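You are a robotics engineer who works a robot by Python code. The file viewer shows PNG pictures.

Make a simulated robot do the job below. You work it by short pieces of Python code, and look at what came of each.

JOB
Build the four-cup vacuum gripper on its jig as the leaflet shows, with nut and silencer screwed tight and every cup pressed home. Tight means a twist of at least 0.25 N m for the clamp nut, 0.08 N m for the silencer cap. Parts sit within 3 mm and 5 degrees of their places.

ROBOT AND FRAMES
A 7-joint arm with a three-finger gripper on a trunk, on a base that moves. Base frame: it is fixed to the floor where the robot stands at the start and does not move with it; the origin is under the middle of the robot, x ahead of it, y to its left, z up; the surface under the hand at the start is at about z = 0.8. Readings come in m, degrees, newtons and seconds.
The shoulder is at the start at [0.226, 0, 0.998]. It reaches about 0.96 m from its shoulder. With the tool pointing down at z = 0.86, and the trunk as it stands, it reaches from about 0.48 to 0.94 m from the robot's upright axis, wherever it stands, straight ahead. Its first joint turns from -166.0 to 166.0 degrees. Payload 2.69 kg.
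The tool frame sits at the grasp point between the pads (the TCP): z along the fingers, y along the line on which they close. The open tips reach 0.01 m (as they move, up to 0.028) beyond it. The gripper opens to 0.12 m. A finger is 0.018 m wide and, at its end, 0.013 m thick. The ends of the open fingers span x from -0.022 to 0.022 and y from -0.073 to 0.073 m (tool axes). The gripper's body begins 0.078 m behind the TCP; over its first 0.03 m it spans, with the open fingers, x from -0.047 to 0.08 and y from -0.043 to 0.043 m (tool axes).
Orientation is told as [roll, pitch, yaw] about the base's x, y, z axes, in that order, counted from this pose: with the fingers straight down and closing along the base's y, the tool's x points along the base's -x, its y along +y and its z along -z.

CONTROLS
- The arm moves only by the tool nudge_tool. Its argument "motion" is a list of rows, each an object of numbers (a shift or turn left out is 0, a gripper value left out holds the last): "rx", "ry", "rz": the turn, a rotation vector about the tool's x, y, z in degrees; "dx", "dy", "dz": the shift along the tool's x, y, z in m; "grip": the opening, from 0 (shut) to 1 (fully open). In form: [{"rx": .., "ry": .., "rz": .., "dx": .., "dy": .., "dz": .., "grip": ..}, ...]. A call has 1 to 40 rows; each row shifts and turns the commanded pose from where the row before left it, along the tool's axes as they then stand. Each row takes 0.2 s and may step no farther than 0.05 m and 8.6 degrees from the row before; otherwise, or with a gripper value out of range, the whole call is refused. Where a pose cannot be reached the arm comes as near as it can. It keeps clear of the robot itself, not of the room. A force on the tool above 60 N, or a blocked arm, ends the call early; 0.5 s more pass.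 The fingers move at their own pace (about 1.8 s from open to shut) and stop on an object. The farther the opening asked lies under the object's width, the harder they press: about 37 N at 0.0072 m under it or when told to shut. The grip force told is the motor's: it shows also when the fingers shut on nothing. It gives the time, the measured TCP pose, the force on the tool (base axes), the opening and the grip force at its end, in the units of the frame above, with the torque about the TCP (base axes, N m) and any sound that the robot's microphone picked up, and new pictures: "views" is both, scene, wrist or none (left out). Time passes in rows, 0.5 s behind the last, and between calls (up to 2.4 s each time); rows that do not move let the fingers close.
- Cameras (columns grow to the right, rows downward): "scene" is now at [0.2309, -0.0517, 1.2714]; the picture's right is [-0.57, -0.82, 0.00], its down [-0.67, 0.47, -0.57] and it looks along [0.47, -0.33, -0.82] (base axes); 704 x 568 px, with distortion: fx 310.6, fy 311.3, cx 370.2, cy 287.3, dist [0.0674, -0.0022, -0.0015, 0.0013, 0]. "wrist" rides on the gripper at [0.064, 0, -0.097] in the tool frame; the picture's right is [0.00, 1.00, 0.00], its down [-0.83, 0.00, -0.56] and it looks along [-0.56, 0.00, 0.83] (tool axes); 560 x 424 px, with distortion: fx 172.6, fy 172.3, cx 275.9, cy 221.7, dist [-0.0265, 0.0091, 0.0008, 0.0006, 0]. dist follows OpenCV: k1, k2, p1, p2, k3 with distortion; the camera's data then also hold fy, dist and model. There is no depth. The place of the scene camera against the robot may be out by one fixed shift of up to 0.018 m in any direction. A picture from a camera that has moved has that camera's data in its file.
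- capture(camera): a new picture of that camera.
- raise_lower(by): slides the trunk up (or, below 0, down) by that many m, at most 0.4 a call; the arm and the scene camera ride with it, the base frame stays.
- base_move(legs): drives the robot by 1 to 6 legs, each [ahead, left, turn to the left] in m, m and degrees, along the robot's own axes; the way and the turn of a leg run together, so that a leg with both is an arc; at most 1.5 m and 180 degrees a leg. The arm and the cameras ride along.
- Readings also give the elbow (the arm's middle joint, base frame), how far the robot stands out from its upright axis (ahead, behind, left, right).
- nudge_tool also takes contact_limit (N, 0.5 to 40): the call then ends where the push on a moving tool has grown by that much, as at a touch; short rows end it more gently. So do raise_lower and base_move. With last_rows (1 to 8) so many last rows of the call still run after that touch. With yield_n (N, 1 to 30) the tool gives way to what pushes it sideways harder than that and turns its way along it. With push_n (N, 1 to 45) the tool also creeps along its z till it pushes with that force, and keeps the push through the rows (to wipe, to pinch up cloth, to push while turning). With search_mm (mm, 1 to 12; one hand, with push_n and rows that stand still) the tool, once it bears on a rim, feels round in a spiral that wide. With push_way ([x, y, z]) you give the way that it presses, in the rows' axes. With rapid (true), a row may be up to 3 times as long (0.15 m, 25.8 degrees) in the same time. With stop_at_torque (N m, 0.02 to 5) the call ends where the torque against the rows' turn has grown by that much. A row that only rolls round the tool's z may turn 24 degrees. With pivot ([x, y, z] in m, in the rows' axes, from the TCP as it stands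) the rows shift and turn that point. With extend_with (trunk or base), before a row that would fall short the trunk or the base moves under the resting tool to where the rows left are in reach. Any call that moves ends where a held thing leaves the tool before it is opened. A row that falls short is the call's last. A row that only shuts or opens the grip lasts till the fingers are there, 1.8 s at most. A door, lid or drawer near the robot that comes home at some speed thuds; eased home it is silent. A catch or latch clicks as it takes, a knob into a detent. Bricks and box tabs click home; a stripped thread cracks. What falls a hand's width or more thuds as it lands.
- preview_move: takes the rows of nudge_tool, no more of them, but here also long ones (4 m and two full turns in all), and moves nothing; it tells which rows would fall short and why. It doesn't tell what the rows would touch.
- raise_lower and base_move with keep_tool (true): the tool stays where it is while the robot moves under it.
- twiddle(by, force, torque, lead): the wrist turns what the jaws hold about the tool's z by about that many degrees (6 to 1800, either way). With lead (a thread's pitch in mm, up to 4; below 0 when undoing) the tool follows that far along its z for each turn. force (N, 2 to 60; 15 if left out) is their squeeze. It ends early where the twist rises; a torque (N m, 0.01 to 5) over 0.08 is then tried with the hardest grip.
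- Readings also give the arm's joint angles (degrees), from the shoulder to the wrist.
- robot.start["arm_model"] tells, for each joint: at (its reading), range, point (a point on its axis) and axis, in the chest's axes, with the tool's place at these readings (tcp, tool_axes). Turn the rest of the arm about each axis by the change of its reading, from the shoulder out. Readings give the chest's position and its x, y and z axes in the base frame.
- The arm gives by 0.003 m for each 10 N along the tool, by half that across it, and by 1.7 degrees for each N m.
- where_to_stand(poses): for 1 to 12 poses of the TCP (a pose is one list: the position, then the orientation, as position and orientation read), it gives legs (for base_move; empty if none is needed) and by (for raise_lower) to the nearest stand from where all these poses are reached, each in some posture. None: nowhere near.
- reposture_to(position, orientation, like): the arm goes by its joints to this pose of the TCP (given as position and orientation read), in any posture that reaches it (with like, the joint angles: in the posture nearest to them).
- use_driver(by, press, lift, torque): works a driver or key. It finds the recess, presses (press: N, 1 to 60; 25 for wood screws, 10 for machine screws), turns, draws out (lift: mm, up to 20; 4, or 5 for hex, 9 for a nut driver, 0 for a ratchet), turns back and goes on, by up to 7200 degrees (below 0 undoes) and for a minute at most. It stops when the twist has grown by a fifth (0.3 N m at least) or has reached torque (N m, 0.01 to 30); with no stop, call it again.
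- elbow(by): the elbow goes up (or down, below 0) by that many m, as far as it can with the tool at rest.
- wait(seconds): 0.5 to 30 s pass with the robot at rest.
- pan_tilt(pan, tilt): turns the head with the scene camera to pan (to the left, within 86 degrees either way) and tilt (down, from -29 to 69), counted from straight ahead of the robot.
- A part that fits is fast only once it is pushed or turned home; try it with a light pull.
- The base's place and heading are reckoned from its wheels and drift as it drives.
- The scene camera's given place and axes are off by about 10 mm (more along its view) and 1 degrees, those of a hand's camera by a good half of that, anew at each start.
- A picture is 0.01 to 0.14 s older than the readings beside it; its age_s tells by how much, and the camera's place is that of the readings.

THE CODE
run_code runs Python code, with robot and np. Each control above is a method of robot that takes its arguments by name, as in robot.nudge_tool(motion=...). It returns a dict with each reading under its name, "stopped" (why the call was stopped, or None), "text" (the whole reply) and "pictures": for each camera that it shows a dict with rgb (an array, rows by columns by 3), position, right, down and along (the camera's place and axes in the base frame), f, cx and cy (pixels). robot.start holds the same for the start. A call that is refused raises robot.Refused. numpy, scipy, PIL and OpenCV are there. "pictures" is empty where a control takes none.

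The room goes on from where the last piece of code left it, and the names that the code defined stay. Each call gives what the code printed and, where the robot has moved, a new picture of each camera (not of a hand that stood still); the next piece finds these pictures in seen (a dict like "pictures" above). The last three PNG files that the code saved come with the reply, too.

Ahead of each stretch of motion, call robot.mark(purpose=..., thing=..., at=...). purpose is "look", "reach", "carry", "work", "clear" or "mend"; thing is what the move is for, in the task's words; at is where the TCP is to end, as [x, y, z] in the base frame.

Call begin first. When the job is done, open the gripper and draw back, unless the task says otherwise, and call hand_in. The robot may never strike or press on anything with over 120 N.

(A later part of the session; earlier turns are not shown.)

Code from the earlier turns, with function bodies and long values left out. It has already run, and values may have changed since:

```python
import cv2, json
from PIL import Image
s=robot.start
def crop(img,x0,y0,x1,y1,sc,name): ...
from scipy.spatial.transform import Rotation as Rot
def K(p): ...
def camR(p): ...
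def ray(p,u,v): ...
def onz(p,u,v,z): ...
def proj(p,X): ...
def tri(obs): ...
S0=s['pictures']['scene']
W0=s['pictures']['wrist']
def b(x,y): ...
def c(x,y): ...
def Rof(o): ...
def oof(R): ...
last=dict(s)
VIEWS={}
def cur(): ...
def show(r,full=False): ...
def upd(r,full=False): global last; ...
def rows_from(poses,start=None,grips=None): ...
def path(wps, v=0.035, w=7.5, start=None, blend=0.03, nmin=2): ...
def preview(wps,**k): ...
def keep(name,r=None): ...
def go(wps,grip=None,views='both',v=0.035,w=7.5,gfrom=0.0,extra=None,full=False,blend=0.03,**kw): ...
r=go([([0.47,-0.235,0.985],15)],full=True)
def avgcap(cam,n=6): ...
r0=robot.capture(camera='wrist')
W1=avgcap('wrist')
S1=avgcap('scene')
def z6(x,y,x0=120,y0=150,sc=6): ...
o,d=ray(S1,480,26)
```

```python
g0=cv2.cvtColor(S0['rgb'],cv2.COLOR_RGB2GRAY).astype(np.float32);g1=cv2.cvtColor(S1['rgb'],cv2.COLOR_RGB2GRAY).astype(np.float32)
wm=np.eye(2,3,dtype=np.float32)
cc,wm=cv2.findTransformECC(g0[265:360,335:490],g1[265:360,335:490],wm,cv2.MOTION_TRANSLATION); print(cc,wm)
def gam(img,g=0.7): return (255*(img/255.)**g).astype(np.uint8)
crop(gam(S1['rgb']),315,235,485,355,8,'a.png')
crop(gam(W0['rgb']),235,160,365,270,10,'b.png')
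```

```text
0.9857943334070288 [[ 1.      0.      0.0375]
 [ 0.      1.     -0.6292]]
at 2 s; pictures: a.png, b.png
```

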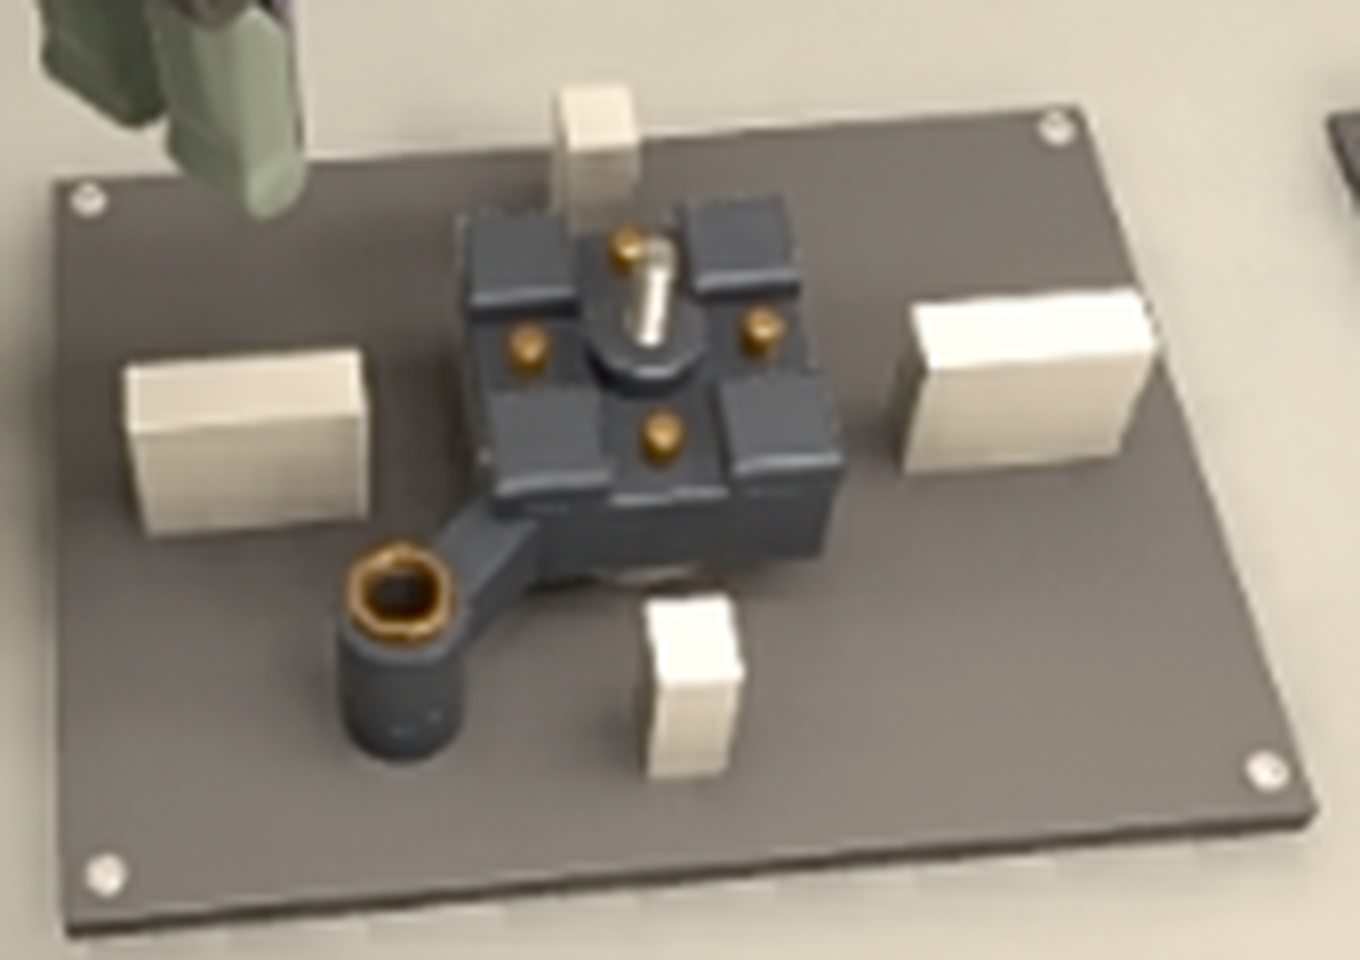

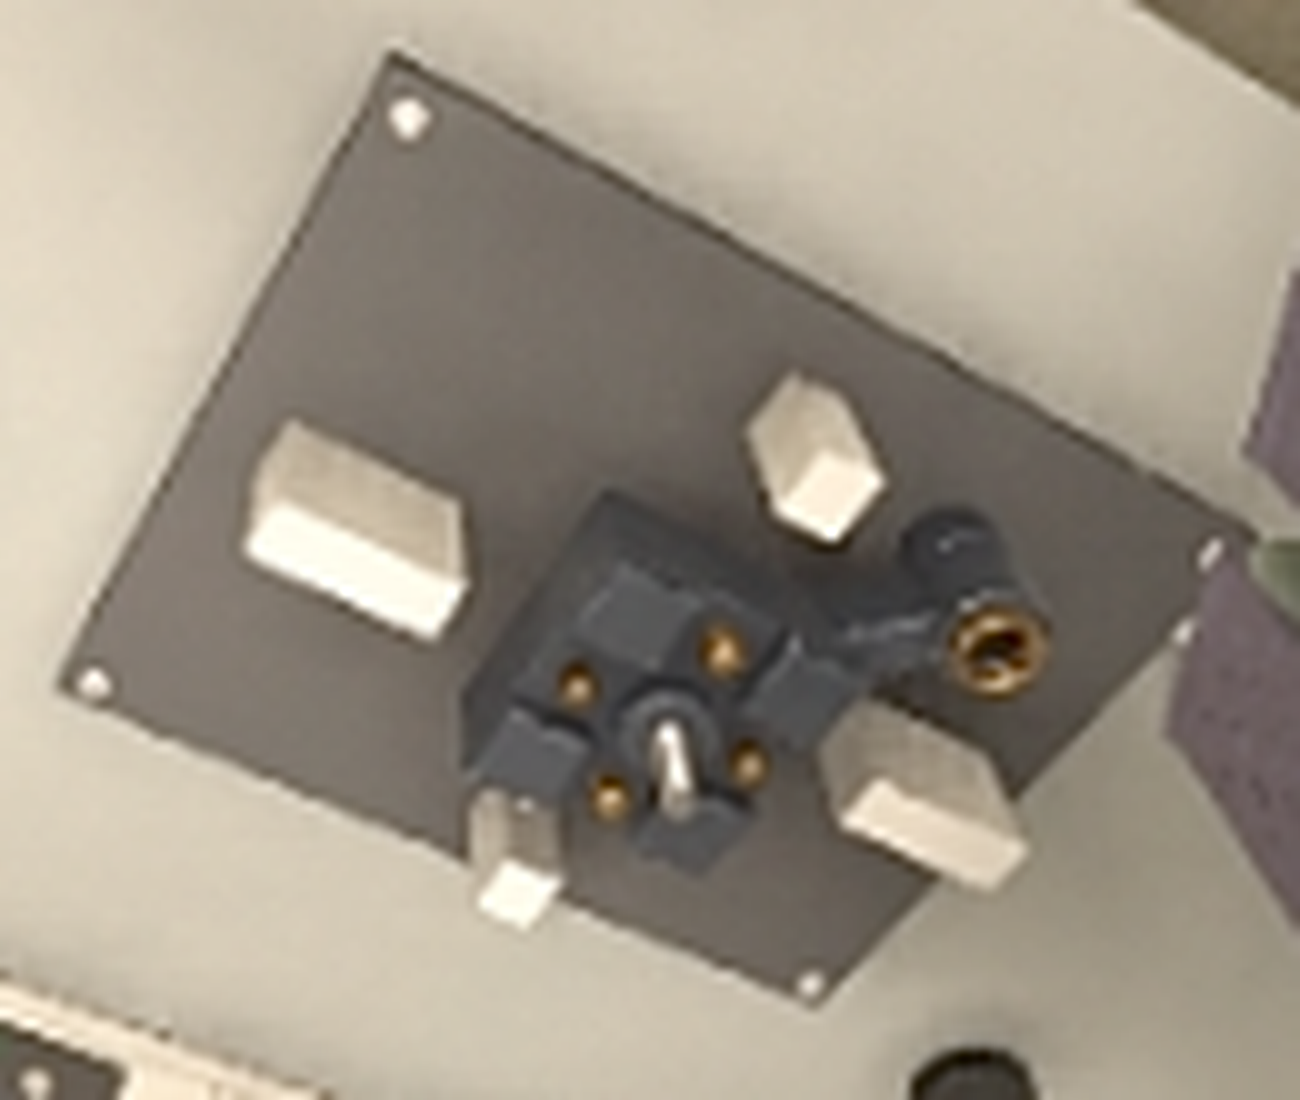

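```python
from scipy.optimize import least_squares
def Z(x0,y0,sc): return lambda x,y:(x0+x/sc-.5,y0+y/sc-.5)
IM={'W0':W0,'W1':W1,'S1':S1,'S0':S0}; OBS=[]
def add(im,z,d):
    for k,xy in d.items(): OBS.append((im,k,np.array(z(*xy))))
add('W1',Z(170,55,6),dict(Rfo=(52,133),Rno=(93,55),Rfi=(273,342),Rni=(318,267),Nro=(750,177),Nri=(683,263),Nli=(740,326),Nlo=(806,245),Fri=(340,697),Fro=(293,745),Flo=(348,788),Fli=(391,738),Lni=(735,683),Lfi=(685,731),Lfo=(815,853),Lno=(864,813),pinR=(425,443),pinN=(594,438),pinF=(446,617),pinL=(600,611),stud=(502,557),port=(887,520),sNL=(1095,575),sFL=(635,983)))
add('S1',Z(315,235,8),dict(Rfo=(1140,289),Rno=(1160,345),Rfi=(912,305),Rni=(927,365),Nro=(745,675),Nri=(730,595),Nli=(645,600),Nlo=(658,682),Fri=(640,143),Fro=(628,85),Flo=(557,89),Fli=(565,147),Lni=(368,410),Lfi=(360,349),Lfo=(125,365),Lno=(129,427),pinR=(762,327),pinN=(662,435),pinF=(628,245),pinL=(528,348),stud=(657,252),port=(400,592),sNL=(106,874),sFL=(88,199),sFR=(1056,127),sNR=(1267,770)))
add('W0',Z(235,160,10),dict(Rfo=(243,548),Rno=(270,493),Rfi=(435,640),Rni=(470,585),Nro=(829,449),Nri=(787,515),Nli=(837,545),Nlo=(886,480),Fri=(510,860),Fro=(478,905),Flo=(527,930),Fli=(562,882),Lni=(883,778),Lfi=(840,826),Lfo=(988,891),Lno=(1030,848),pinR=(578,685),pinN=(723,652),pinF=(610,797),pinL=(748,766),port=(997,650),sFL=(810,984),sFR=(93,683),sNR=(408,118)))
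add('S1',Z(120,150,6),dict(a1h=(720,482),a2h=(267,710),nut=(992,622),leafL=(872,425),a1b=(444,472),a2b=(535,670)))
add('W1',Z(260,220,8),dict(a1h=(316,481),a2h=(757,514),nut=(288,205),leafL=(148,440),a1b=(488,612),a2b=(630,425)))
add('W0',Z(300,220,8),dict(a1h=(315,563),a2h=(655,540),nut=(261,408),leafL=(193,568)))
add('S1',Z(470,190,6),dict(cFL=(104,368),cNL=(146,469),cNR=(901,408),yFL=(790,683),yNL=(861,792),yNR=(990,781),ytop=(1003,645),r2h=(154,124)))
add('W0',Z(90,80,4),dict(cFL=(510,536),cNL=(530,483),cNR=(105,292),yNL=(314,131),yFL=(300,203),yNR=(235,89),ytop=(207,153)))
def blob(p,uv,r=4,it=4,sign=1):
    g=p['rgb'].astype(float).mean(2)*sign; u,v=uv
    for _ in range(it):
        x0,y0=int(round(u)),int(round(v)); ys,xs=np.mgrid[y0-r-2:y0+r+3,x0-r-2:x0+r+3]
        w=g[ys,xs]; d=np.hypot(xs-u,ys-v); bg=np.median(w[(d>r-0.7)&(d<r+0.7)]); top=np.percentile(w[d<r],90)
        m=np.clip((w-bg)/(top-bg)*1.6-0.3,0,1)*(d<r); u,v=(m*xs).sum()/m.sum(),(m*ys).sum()/m.sum()
    return np.array([u,v])
add('W1',lambda x,y:(x,y),dict(sFR=blob(W1,(160,126)),cFL=blob(W1,(104,76),6),cNL=blob(W1,(112,41),6),r2h=(37,113)))
def corr(p,x):
    q=dict(p);R=camR(p);q['position']=np.array(p['position'])+R@x[:3];R2=R@Rot.from_rotvec(x[3:6]).as_matrix()
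    q['right'],q['down'],q['along']=R2.T; return q
names=sorted({k for _,k,_ in OBS})
X0=np.array([tri([(IM[i],*uv) for i,k,uv in OBS if k==n])[0] for n in names])
def res(x):
    C={i:corr(p,x[:6] if i[0]=='W' else x[6:12]) for i,p in IM.items()}; X=x[12:].reshape(-1,3); out=[]
    for i in IM:
        o=[(names.index(k),uv) for j,k,uv in OBS if j==i]
        if o: out.append(((proj(C[i],X[[a for a,_ in o]])-np.array([b for _,b in o]))/0.3).ravel())
    return np.concatenate(out+[x[:3]/.004,x[3:6]/.008,x[6:9]/.012,x[9:12]/.015])
f=least_squares(res,np.r_[np.zeros(12),X0.ravel()],loss='soft_l1',x_scale=1e-3)
print(f.x[:3]*1e3,np.degrees(f.x[3:6]),f.x[6:9]*1e3,np.degrees(f.x[9:12]),np.std(f.fun)*.3)
cov=np.linalg.inv(f.jac.T@f.jac);print(np.sqrt(np.diag(cov))[:12])
PT=dict(zip(names,f.x[12:].reshape(-1,3))); XW=f.x[:6].copy(); XS=f.x[6:12].copy()
cen=np.mean([PT['pin'+k] for k in 'RNFL'],0); uu=PT['sNR']+PT['sFR']-PT['sNL']-PT['sFL']; ang=np.arctan2(uu[1],uu[0]); print(cen,np.degrees(ang))
RJ=Rot.from_euler('z',ang).as_matrix()
for n in names: print(n,PT[n],np.round(RJ.T@(PT[n]-np.r_[cen[:2],0.8])*1e3,1))
S1c=corr(S1,XS)
for k,uv,z in [('washer',z6(200,315),.8),('cap base',z6(585,180),.795),('green2',(470+840/6,190+297/6),.835)]: print(k,onz(S1c,*uv,z))
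print(onz(corr(S0,XS),121,366,.805))
```

```text
[-0.353   2.8426 -0.1944] [ 0.0927 -0.2709  0.1472] [ 4.425  13.7864 15.7402] [ 0.575   0.6163 -0.2894] 0.1864431590912987
[0.0039 0.0047 0.0038 0.0035 0.0045 0.0059 0.0032 0.0048 0.0038 0.0062 0.0038 0.0049]
[ 0.4543 -0.2675  0.8467] -118.6531841864675
Fli [ 0.5092 -0.2884  0.8403] [-7.9 58.2 40.3]
Flo [ 0.5244 -0.2971  0.8406] [-7.6 75.8 40.6]
Fri [ 0.5017 -0.3019  0.8404] [ 7.5 58.1 40.4]
Fro [ 0.5163 -0.3108  0.841 ] [ 8.3 75.2 41. ]
Lfi [ 0.4888 -0.2201  0.8413] [-58.1   7.6  41.3]
Lfo [ 0.512  -0.1784  0.8405] [-105.9    8.    40.5]
Lni [ 0.4743 -0.2121  0.842 ] [-58.2  -9.   42. ]
Lno [ 0.4978 -0.1707  0.8413] [-105.8   -8.2   41.3]
Nli [ 0.407  -0.2321  0.8412] [ -8.4 -58.4  41.2]
Nlo [ 0.3912 -0.2237  0.8406] [ -8.2 -76.4  40.6]
Nri [ 0.3996 -0.2459  0.8406] [  7.3 -58.3  40.6]
Nro [ 0.3838 -0.2375  0.8404] [  7.5 -76.2  40.4]
Rfi [ 0.4328 -0.3218  0.8412] [57.9  7.2 41.2]
Rfo [ 0.4096 -0.3647  0.8391] [106.7   7.5  39.1]
Rni [ 0.4181 -0.314   0.8419] [58.2 -9.4 41.9]
Rno [ 0.3964 -0.3579  0.8376] [107.1  -7.4  37.6]
a1b [ 0.7824 -0.0338  0.8154] [-362.4  175.9   15.4]
a1h [ 0.7457 -0.1048  0.8036] [-282.5  177.7    3.6]
a2b [ 0.6862 -0.0297  0.8154] [-319.9   89.5   15.4]
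a2h [0.7262 0.0392 0.8036] [-399.5   91.6    3.6]
cFL [ 0.4319 -0.4769  0.7987] [194.5  80.8  -1.3]
cNL [ 0.3948 -0.457   0.7983] [194.8  38.7  -1.7]
cNR [ 0.2828 -0.6626  0.7975] [428.9  39.   -2.5]
leafL [ 0.7482 -0.1582  0.7997] [-236.8  205.6   -0.3]
nut [ 0.6364 -0.1503  0.8078] [-190.2  103.7    7.8]
pinF [ 0.4755 -0.2792  0.847 ] [ 0.1 24.3 47. ]
pinL [ 0.4659 -0.2464  0.8464] [-24.1   0.1  46.4]
pinN [ 0.4331 -0.2556  0.8464] [ -0.3 -24.3  46.4]
pinR [ 0.4425 -0.2887  0.8469] [24.3 -0.1 46.9]
port [ 0.4324 -0.1922  0.8465] [-55.6 -55.3  46.5]
r2h [ 0.4992 -0.5703  0.8053] [244.2 184.6   5.3]
sFL [ 0.5859 -0.2076  0.8018] [-115.7   86.8    1.8]
sFR [ 0.4742 -0.4116  0.8018] [116.9  86.6   1.8]
sNL [ 0.4344 -0.1241  0.8021] [-116.3  -86.2    2.1]
sNR [ 0.3232 -0.3281  0.8011] [116.1 -86.    1.1]
stud [ 0.4546 -0.2675  0.8738] [-0.1  0.3 73.8]
yFL [ 0.2423 -0.5453  0.7961] [345.4 -52.8  -3.9]
yNL [ 0.2121 -0.5276  0.7967] [344.4 -87.8  -3.3]
yNR [ 0.1957 -0.5586  0.7961] [379.4 -87.3  -3.9]
ytop [ 0.2188 -0.554   0.8374] [364.3 -69.2  37.4]
washer [0.9224 0.0105 0.8   ]
cap base [ 0.9363 -0.1253  0.795 ]
green2 [ 0.3115 -0.6382  0.835 ]
[0.5721 0.1339 0.805 ]
at 2 s; pictures: none, as the robot has not moved
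```

```python
P_=[[0.764,-0.069,0.822,0,0,62],[0.706,0.005,0.822,0,0,-120],[0.925,0.01,0.825,0,0,0],[0.94,-0.125,0.835,0,0,0],[0.94,-0.125,0.90,0,0,0],[0.4324,-0.1922,0.87,0,0,0],[0.405,-0.24,0.87,0,0,-29],[0.2188,-0.554,0.85,0,0,-60],[0.3115,-0.638,0.85,0,0,-29],[0.48,-0.59,0.822,0,0,40],[0.572,0.134,0.822,0,0,0],[0.4543,-0.2675,0.89,0,0,0]]
r=robot.where_to_stand(poses=P_); print(r['text'])
for p in P_:
    print(p,robot.where_to_stand(poses=[p])['text'].replace('\n',' | '))
am=s['arm_model']
def fk(q,chest=None,all_=False):
    T=np.eye(4); pts=[]
    for i in range(7):
        a=np.array(am['axis'][i],float);a/=np.linalg.norm(a);p=np.array(am['point'][i]); pts.append((T@np.r_[p,1])[:3])
        R=Rot.from_rotvec(a*np.radians(q[i]-am['at'][i])).as_matrix();M=np.eye(4);M[:3,:3]=R;M[:3,3]=p-R@p;T=T@M
    ch=np.array(chest if chest is not None else last['chest position'])
    p=(T@np.r_[am['tcp'],1])[:3]+ch;R=T[:3,:3]@np.array(am['tool_axes']).T
    return (p,R,np.array(pts)+ch) if all_ else (p,R)
p,R=fk(last['joint angles']);print(p,oof(R))
for n,V in VIEWS.items():
    p,R=fk(V['q'],V['chest']);w=V['pics']['wrist'];print(R.T@(w['position']-p),Rot.from_matrix(R.T@camR(w)).as_euler('zyx',degrees=True))
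```

```text
legs: [[0.15, 0.0, 0.0]]
by: -0.1
[0.764, -0.069, 0.822, 0, 0, 62] legs: [] | by: 0.0
[0.706, 0.005, 0.822, 0, 0, -120] legs: [] | by: 0.0
[0.925, 0.01, 0.825, 0, 0, 0] legs: [[0.15, 0.0, 0.0]] | by: 0.0
[0.94, -0.125, 0.835, 0, 0, 0] legs: [[0.15, 0.0, 0.0]] | by: 0.0
[0.94, -0.125, 0.9, 0, 0, 0] legs: [[0.225, 0.15, 0.0]] | by: 0.0
[0.4324, -0.1922, 0.87, 0, 0, 0] legs: [] | by: 0.0
[0.405, -0.24, 0.87, 0, 0, -29] legs: [] | by: 0.0
[0.2188, -0.554, 0.85, 0, 0, -60] legs: [] | by: 0.0
[0.3115, -0.638, 0.85, 0, 0, -29] legs: [[0.0, -0.075, 0.0]] | by: 0.0
[0.48, -0.59, 0.822, 0, 0, 40] legs: [[0.0, -0.075, 0.0]] | by: 0.0
[0.572, 0.134, 0.822, 0, 0, 0] legs: [] | by: 0.0
[0.4543, -0.2675, 0.89, 0, 0, 0] legs: [] | by: 0.0
[ 0.4697 -0.2346  0.9879] [ 0.0735  0.2179 14.6725]
[ 0.0624  0.0001 -0.0969] [ 89.5904 -33.9007  -0.2079]
[ 0.0625 -0.0014 -0.0946] [ 89.7398 -33.7914  -0.2   ]
at 2 s; pictures: scene, wrist
```

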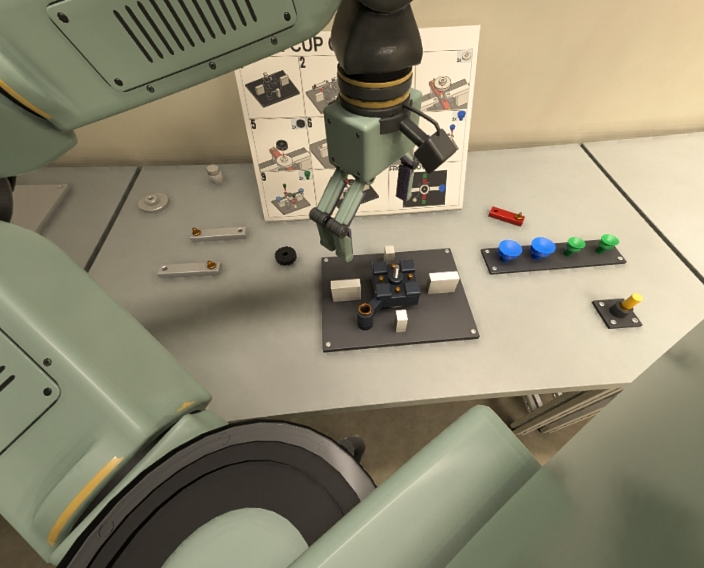

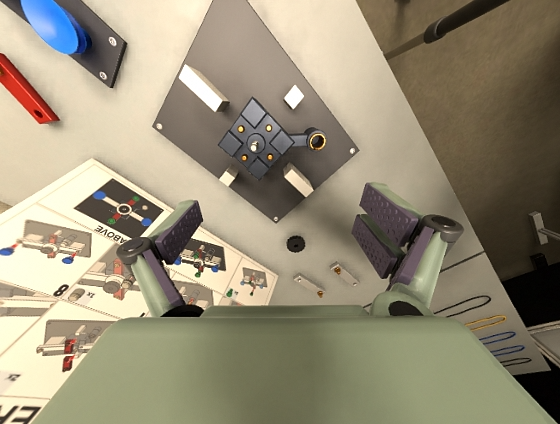

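```python
lo,hi=np.array(am['range']).T
sh=np.array([0.1,0,0])
for q4 in [2,10,15,20,30,40,120,130,140,147]:
    q=list(am['at']);q[3]=q4;_,_,pts=fk(q,[0,0,0],True);print(q4,round(np.linalg.norm(pts[5]-sh),4),end='; ')
def ik(p,R,chest,q0,mw=0.02):
    def rs(q):
        pp,RR=fk(q,chest);mid=(lo+hi)/2;h=(hi-lo)/2
        return np.r_[(pp-p)*1e3,Rot.from_matrix(RR.T@R).as_rotvec(degrees=True),mw*10*((q-mid)/h)**6,0.0005*(q-q0)]
    f=least_squares(rs,np.clip(q0,lo+1,hi-1),bounds=(lo,hi),max_nfev=60);return f.x,np.linalg.norm(f.fun[:6])
print()
for off in [(0.05,0.03),(0.07,0.04),(0.08,0.06)]:
    print(off)
    for p in P_:
        q,e=ik(np.array(p[:3]),Rof(p[3:]),[0.126+off[0],off[1],0.9975],np.array(last['joint angles']));print('  ',p,np.round(q),round(e,1))
```

```text
2 0.7211; 10 0.7234; 15 0.7231; 20 0.7213; 30 0.7138; 40 0.7007; 120 0.4212; 130 0.3683; 140 0.3126; 147 0.2722; 
(0.05, 0.03)
   [0.764, -0.069, 0.822, 0, 0, 62] [-41.  98.  88. 103.  81.  90.  55.] 0.0
   [0.706, 0.005, 0.822, 0, 0, -120] [-61. 124. 101. 145. 121.  58. 172.] 46.8
   [0.925, 0.01, 0.825, 0, 0, 0] [-30.  95.  88.  62.  86.  94. 147.] 0.0
   [0.94, -0.125, 0.835, 0, 0, 0] [-11.  94.  84.  48.  91.  97. 143.] 0.0
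   [0.94, -0.125, 0.9, 0, 0, 0] [ -9. 102.  90.  43.  81.  99. 145.] 0.0
   [0.4324, -0.1922, 0.87, 0, 0, 0] [-20. 103.  71. 144.  67.  91.  54.] 0.0
   [0.405, -0.24, 0.87, 0, 0, -29] [ -8. 103.  73. 139.  69.  91.  76.] 0.0
   [0.2188, -0.554, 0.85, 0, 0, -60] [ 55. 105.  94.  81.  75.  88. 105.] 0.0
   [0.3115, -0.638, 0.85, 0, 0, -29] [ 60. 101.  96.  53.  77.  92.  96.] 0.0
   [0.48, -0.59, 0.822, 0, 0, 40] [ 41. 100.  96.  61.  79.  89.  38.] 0.0
   [0.572, 0.134, 0.822, 0, 0, 0] [-90.  99.  82. 139.  78.  88. 131.] 0.0
   [0.4543, -0.2675, 0.89, 0, 0, 0] [ -9. 104.  74. 130.  69.  93.  57.] 0.0
(0.07, 0.04)
   [0.764, -0.069, 0.822, 0, 0, 62] [-41.  99.  88. 107.  81.  90.  52.] 0.0
   [0.706, 0.005, 0.822, 0, 0, -120] [-59. 124.  99. 146. 116.  63. 172.] 44.9
   [0.925, 0.01, 0.825, 0, 0, 0] [-32.  92.  82.  69.  91.  98. 142.] 0.0
   [0.94, -0.125, 0.835, 0, 0, 0] [-14.  94.  84.  56.  90.  97. 137.] 0.0
   [0.94, -0.125, 0.9, 0, 0, 0] [-12. 102.  87.  52.  82.  99. 139.] 0.0
   [0.4324, -0.1922, 0.87, 0, 0, 0] [-16. 103.  71. 144.  67.  91.  50.] 0.0
   [0.405, -0.24, 0.87, 0, 0, -29] [ -4. 103.  73. 139.  69.  91.  72.] 0.0
   [0.2188, -0.554, 0.85, 0, 0, -60] [ 58. 103.  92.  78.  77.  90. 104.] 0.0
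   [0.3115, -0.638, 0.85, 0, 0, -29] [ 64. 101.  97.  49.  77.  92.  96.] 0.0
   [0.48, -0.59, 0.822, 0, 0, 40] [ 44. 100.  96.  60.  79.  90.  37.] 0.0
   [0.572, 0.134, 0.822, 0, 0, 0] [-91.  99.  81. 143.  77.  88. 128.] 0.0
   [0.4543, -0.2675, 0.89, 0, 0, 0] [ -5. 104.  74. 130.  69.  93.  53.] 0.0
(0.08, 0.06)
   [0.764, -0.069, 0.822, 0, 0, 62] [-39.  98.  87. 108.  81.  90.  49.] 0.0
   [0.706, 0.005, 0.822, 0, 0, -120] [-56. 124.  98. 146. 112.  65. 172.] 42.7
   [0.925, 0.01, 0.825, 0, 0, 0] [-32.  95.  88.  72.  86.  94. 139.] 0.0
   [0.94, -0.125, 0.835, 0, 0, 0] [-13.  93.  83.  58.  91.  98. 135.] 0.0
   [0.94, -0.125, 0.9, 0, 0, 0] [-11. 101.  86.  54.  83. 100. 137.] 0.0
   [0.4324, -0.1922, 0.87, 0, 0, 0] [-11. 103.  72. 142.  68.  91.  47.] 0.0
   [0.405, -0.24, 0.87, 0, 0, -29] [  1. 103.  75. 136.  70.  91.  70.] 0.0
   [0.2188, -0.554, 0.85, 0, 0, -60] [ 62. 103.  94.  71.  77.  91. 107.] 0.0
   [0.3115, -0.638, 0.85, 0, 0, -29] [ 71. 101.  99.  38.  76.  93. 101.] 0.0
   [0.48, -0.59, 0.822, 0, 0, 40] [49. 99. 97. 53. 78. 90. 39.] 0.0
   [0.572, 0.134, 0.822, 0, 0, 0] [-90.  99.  80. 145.  77.  88. 124.] 0.0
   [0.4543, -0.2675, 0.89, 0, 0, 0] [ -1. 104.  75. 128.  70.  93.  51.] 0.0
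at 2 s; pictures: none, as the robot has not moved
```

```python
W0c=corr(W0,XW);W1c=corr(W1,XW)
for uv in [(317,20),(376,17),(309,88),(364,88)]: print(onz(W0c,*uv,0.01))
print('W1 foot',onz(W1c,432,33,0.01))
for uv in [(230,419),(430,402),(620,385)]:
    P=onz(S1c,*uv,0.795);print(P,RJ.T@P)
print(onz(S1c,352,448,0.05),onz(W0c,530,140,0.1))
crop(gam(W0['rgb']),280,0,560,330,3,'a.png')
crop(gam(S1['rgb']),200,370,680,520,3,'b.png')
crop(gam(W1['rgb']),330,0,560,424,3,'c.png')
```

```text
[-0.1339 -0.14    0.01  ]
[-0.1418  0.1272  0.01  ]
[ 0.1162 -0.1505  0.01  ]
[0.1149 0.1459 0.01  ]
W1 foot [-0.031  0.336  0.01 ]
[0.4173 0.0375 0.795 ] [-0.233   0.3482  0.795 ]
[ 0.2789 -0.1997  0.795 ] [0.0415 0.3405 0.795 ]
[ 0.1484 -0.4397  0.795 ] [0.3147 0.3411 0.795 ]
[ 0.4024 -0.1171  0.05  ] [0.3598 1.1175 0.1   ]
at 2 s; pictures: a.png, b.png, c.png
```

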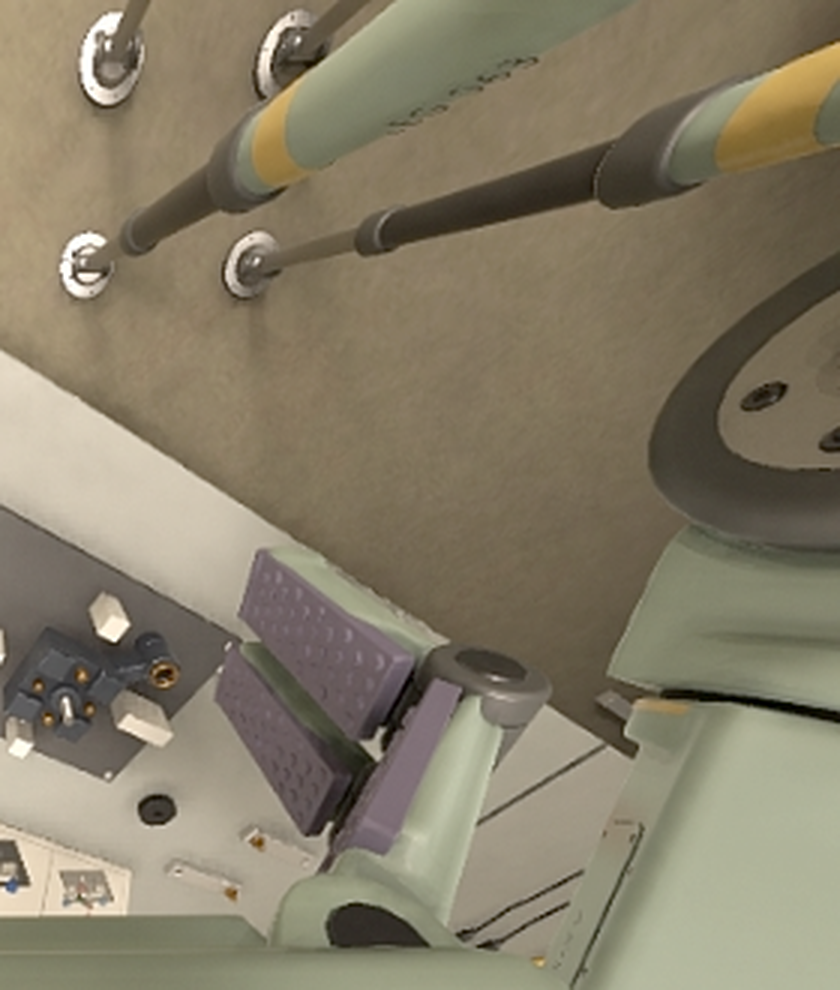

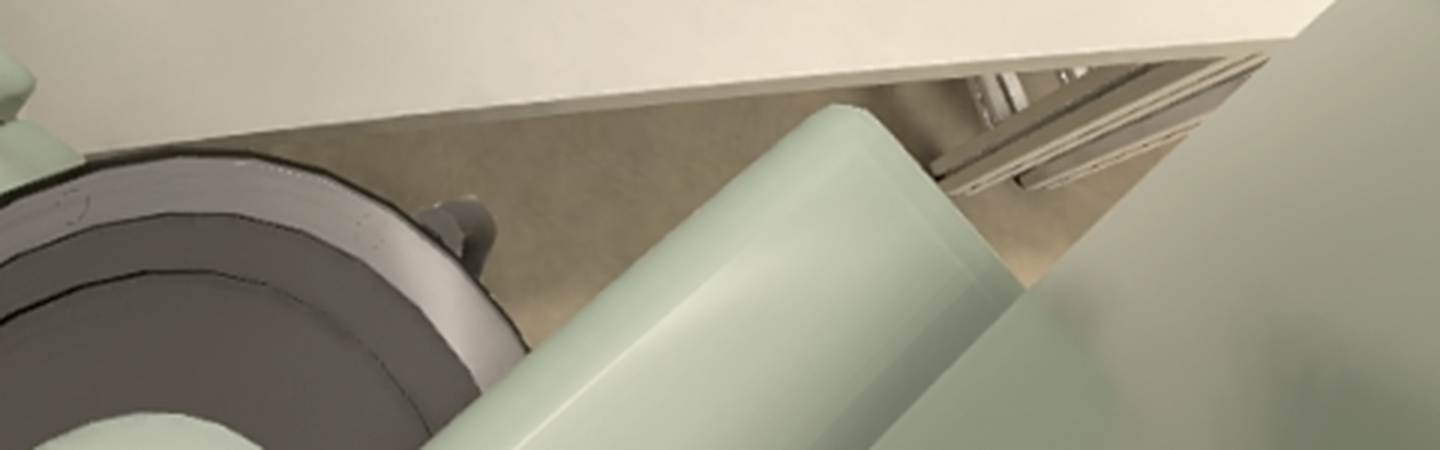

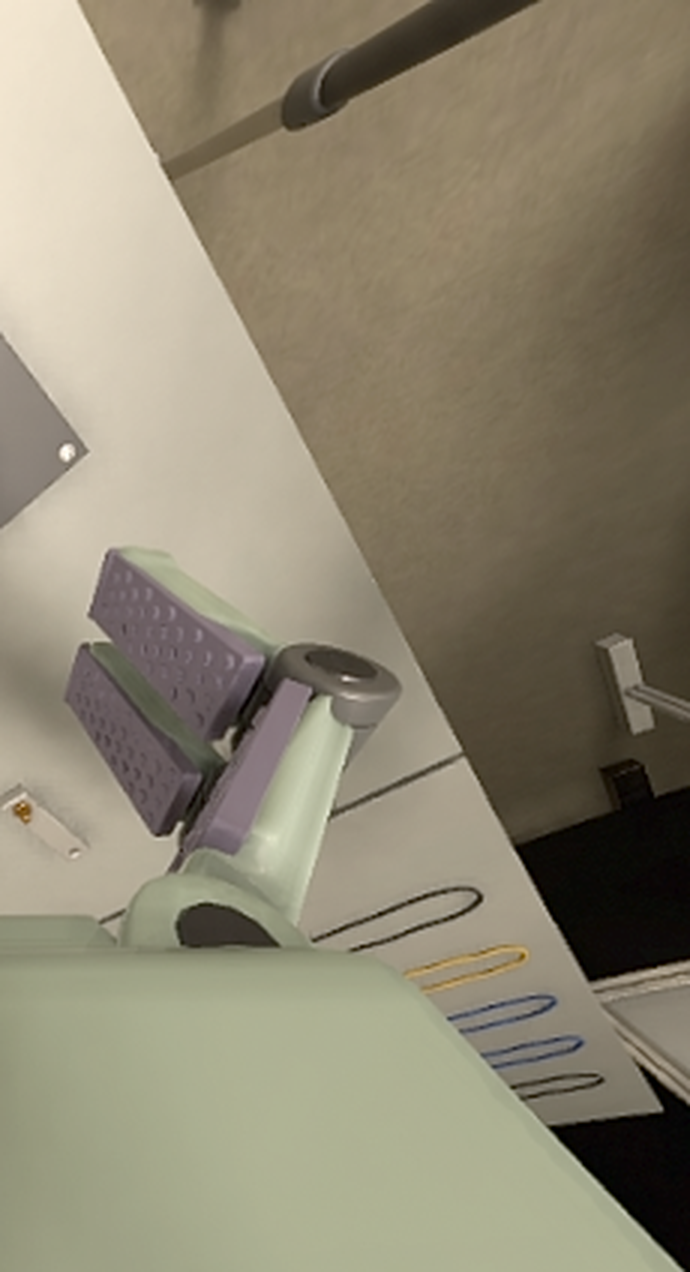

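```python
robot.mark(purpose='reach',thing='first long white arm',at=[0.53,-0.195,0.986])
r=upd(robot.base_move(legs=[[0.06,0.04,0]]),True)
def snap(name,n=4):
    w=avgcap('wrist',n);sc=avgcap('scene',n)
    VIEWS[name]=dict(pics={'wrist':w,'scene':sc},p=np.array(last['position']),o=np.array(last['orientation']),opening=last['opening'],q=last['joint angles'],chest=last['chest position'])
    IM['W'+name]=w;IM['S'+name]=sc; return w,sc
W2,S2=snap('2')
crop(gam(W2['rgb']),110,0,400,260,4,'a.png')
```

```text
clock: 3.6
position: [0.529, -0.1952, 0.9864]
orientation: [0.0, 0.2, 14.6]
ft_force: [-0.1, 0.2, -0.4]
ft_torque: [-0.01, -0.01, 0.03]
opening: 0.1199
grip_force: 0.1
joint angles: [-22.7, 107.2, 60.5, 122.7, 58.6, 103.6, 56.9]
elbow: [0.6065, 0.1392, 1.1228]
trunk travel left (down, up): [-0.573, 0.04]
robot x, y, heading: [0.0576, 0.0402, 0.1]
stands out: [0.624, 0.306, 0.306, 0.315]
chest position: [0.1868, 0.0399, 0.996]
chest axes: [[1.0, -0.0002, -0.0003], [0.0002, 1.0, -0.0002], [0.0003, 0.0002, 1.0]]
head pan, tilt: [-34.6, 55.1]
at 4 s; pictures: scene, wrist, a.png
```

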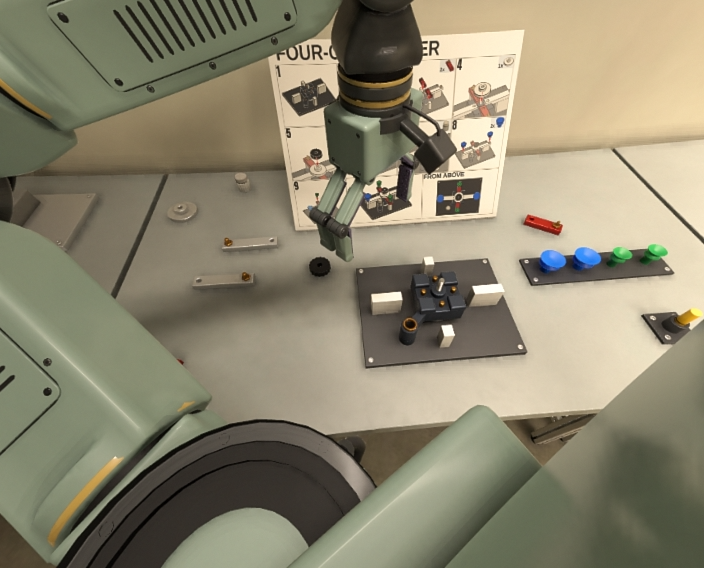

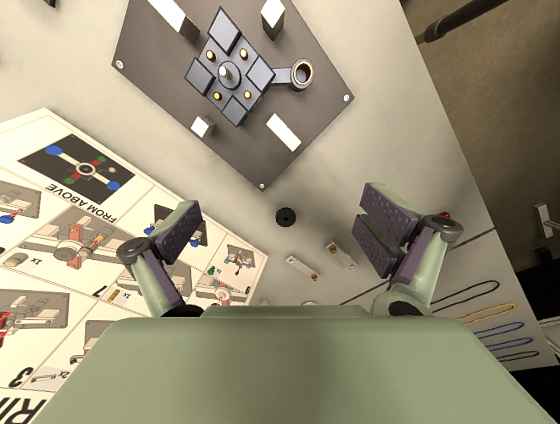

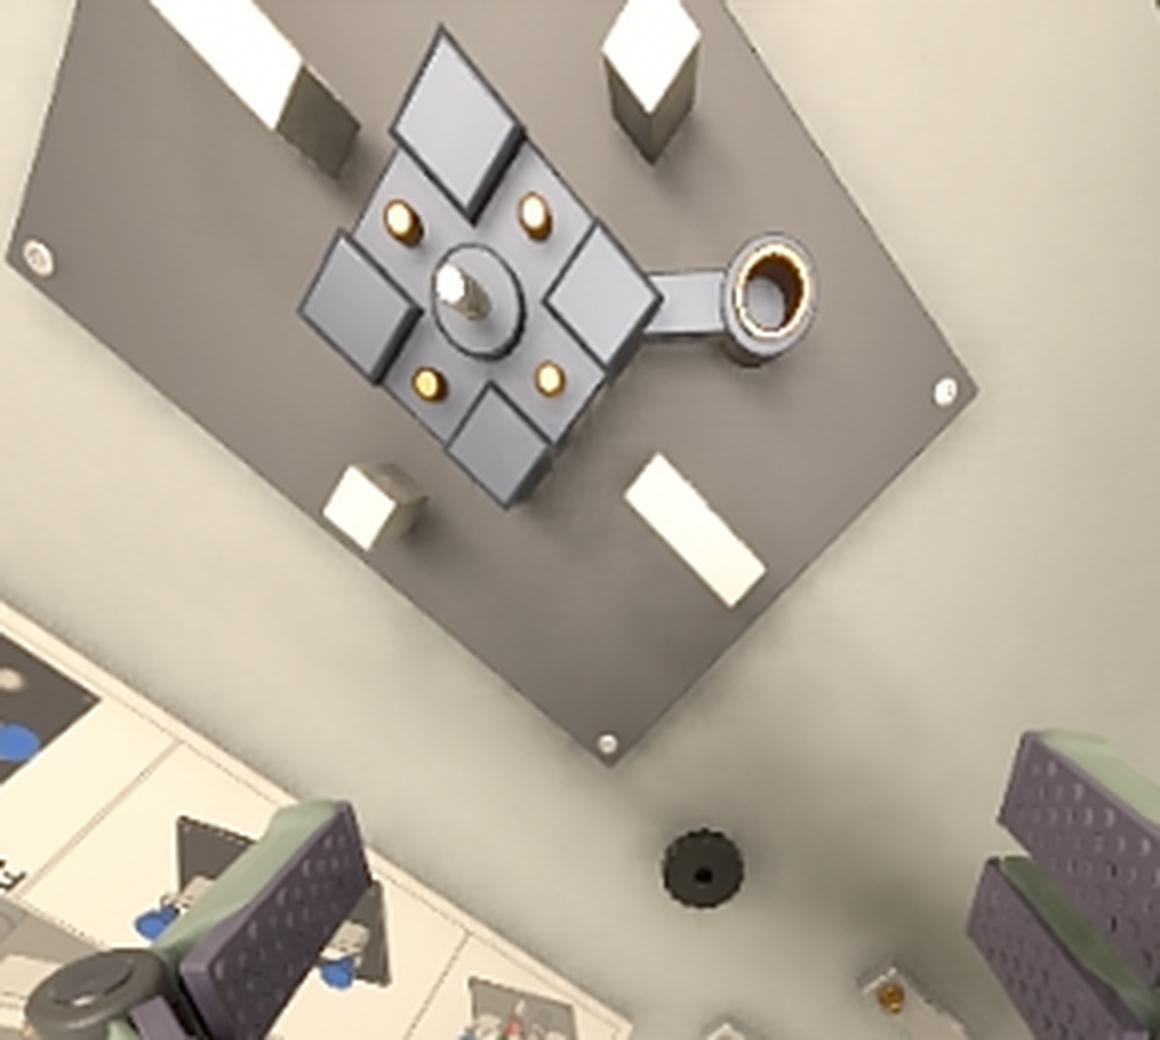

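```python
robot.mark(purpose='reach',thing='first long white arm',at=[0.764,-0.069,0.825])
r=go([([0.675,-0.115,0.925],42)],grip=0.33,views='none',full=True)
W3,S3=snap('3')
Image.fromarray(gam(W3['rgb'],0.85)).resize((1400,1060),Image.LANCZOS).save('a.png')
```

```text
clock: 5.7
position: [0.6746, -0.1153, 0.9236]
orientation: [0.3, 0.1, 41.8]
ft_force: [-0.2, 0.2, 0.4]
ft_torque: [0.01, 0.02, -0.01]
opening: 0.0391
grip_force: 0.1
joint angles: [-37.8, 103.4, 73.1, 114.2, 70.4, 99.6, 58.2]
elbow: [0.5816, 0.2241, 1.0897]
joints allow a turn about the tool's z of: [110.0, -240.0]
trunk travel left (down, up): [-0.573, 0.04]
robot x, y, heading: [0.058, 0.0404, 0.1]
stands out: [0.663, 0.306, 0.306, 0.306]
chest position: [0.1869, 0.04, 0.9963]
chest axes: [[1.0, -0.0002, 0.0], [0.0002, 1.0, 0.0], [0.0, 0.0, 1.0]]
head pan, tilt: [-34.6, 55.0]
at 6 s; pictures: scene, wrist, a.png
```

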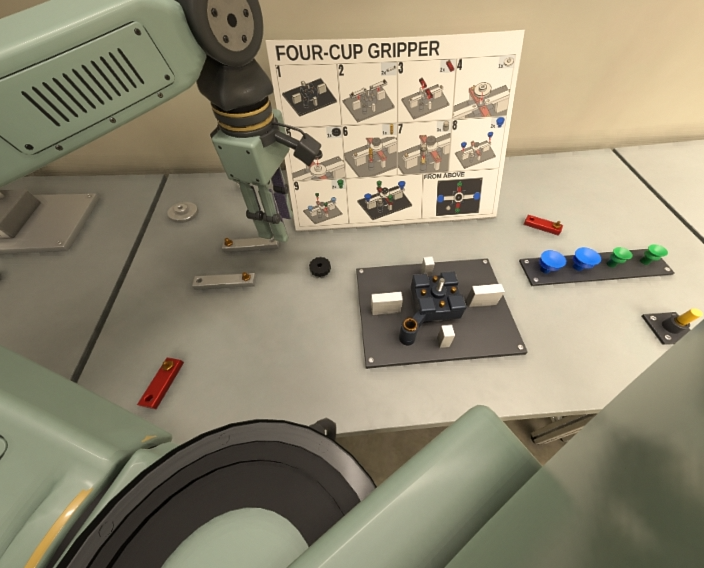

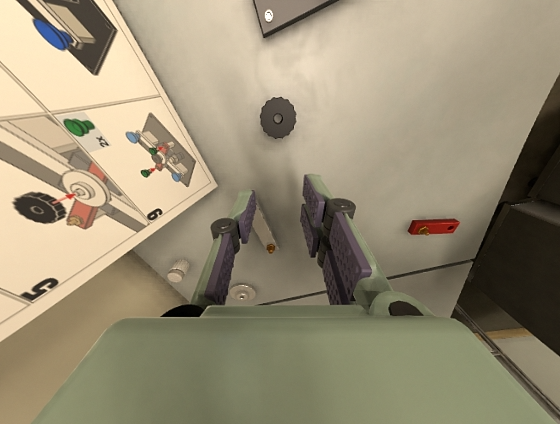

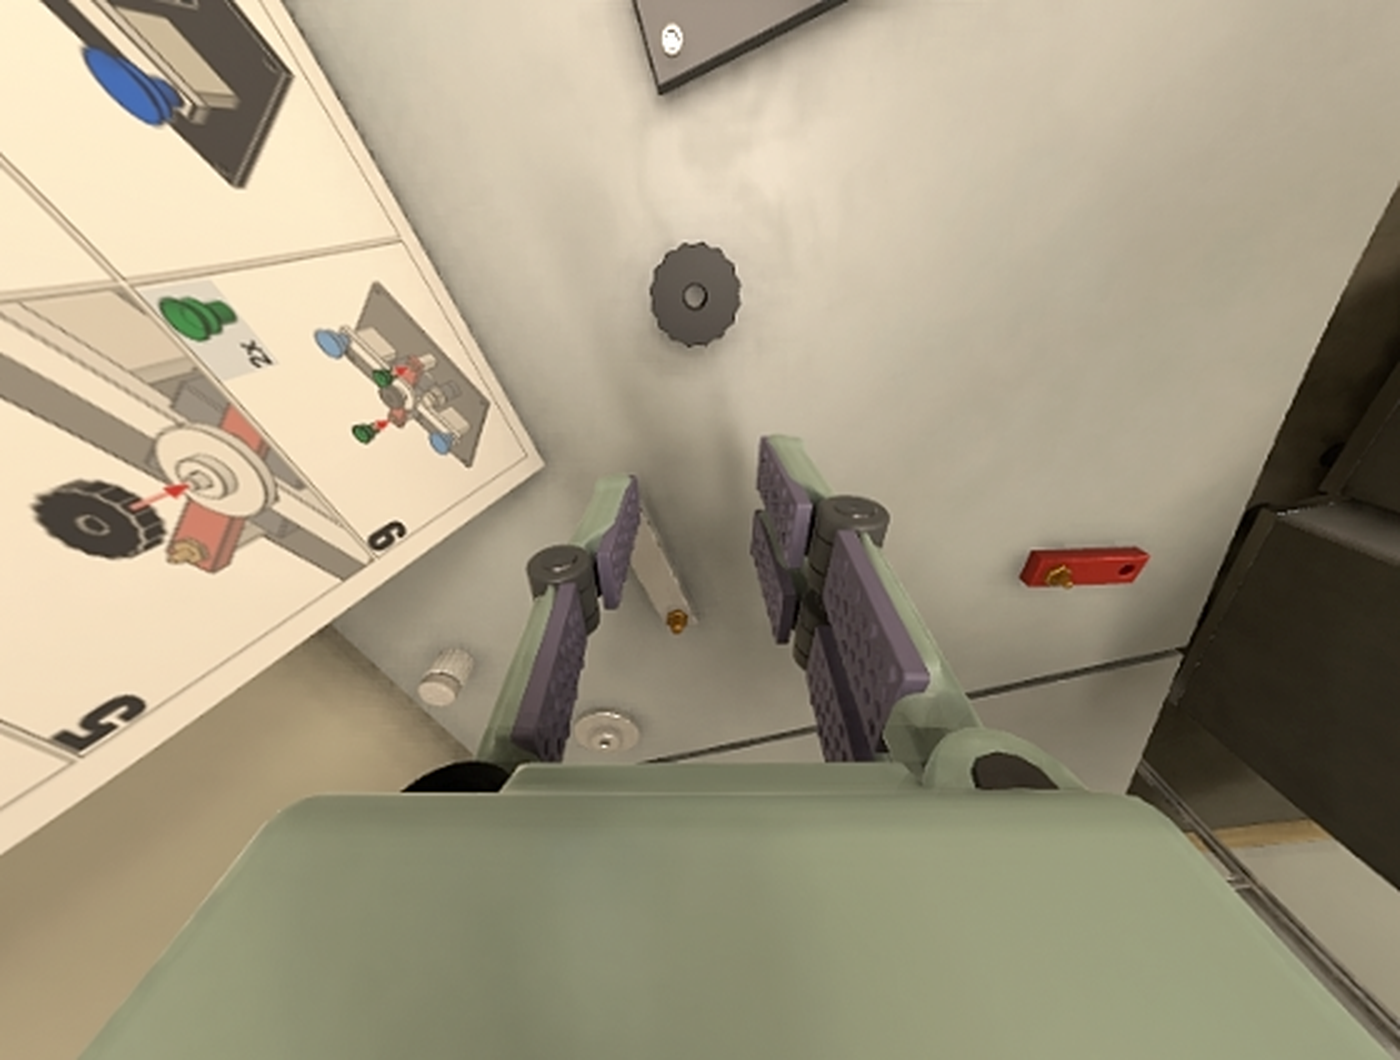

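```python
crop(S3['rgb'],268,55,520,230,6,'a.png')
crop(gam(W3['rgb'],0.85),160,160,360,320,7,'b.png')
crop(gam(S3['rgb']),352,250,532,372,8,'c.png')
```

```text
at 6 s; pictures: a.png, b.png, c.png
```

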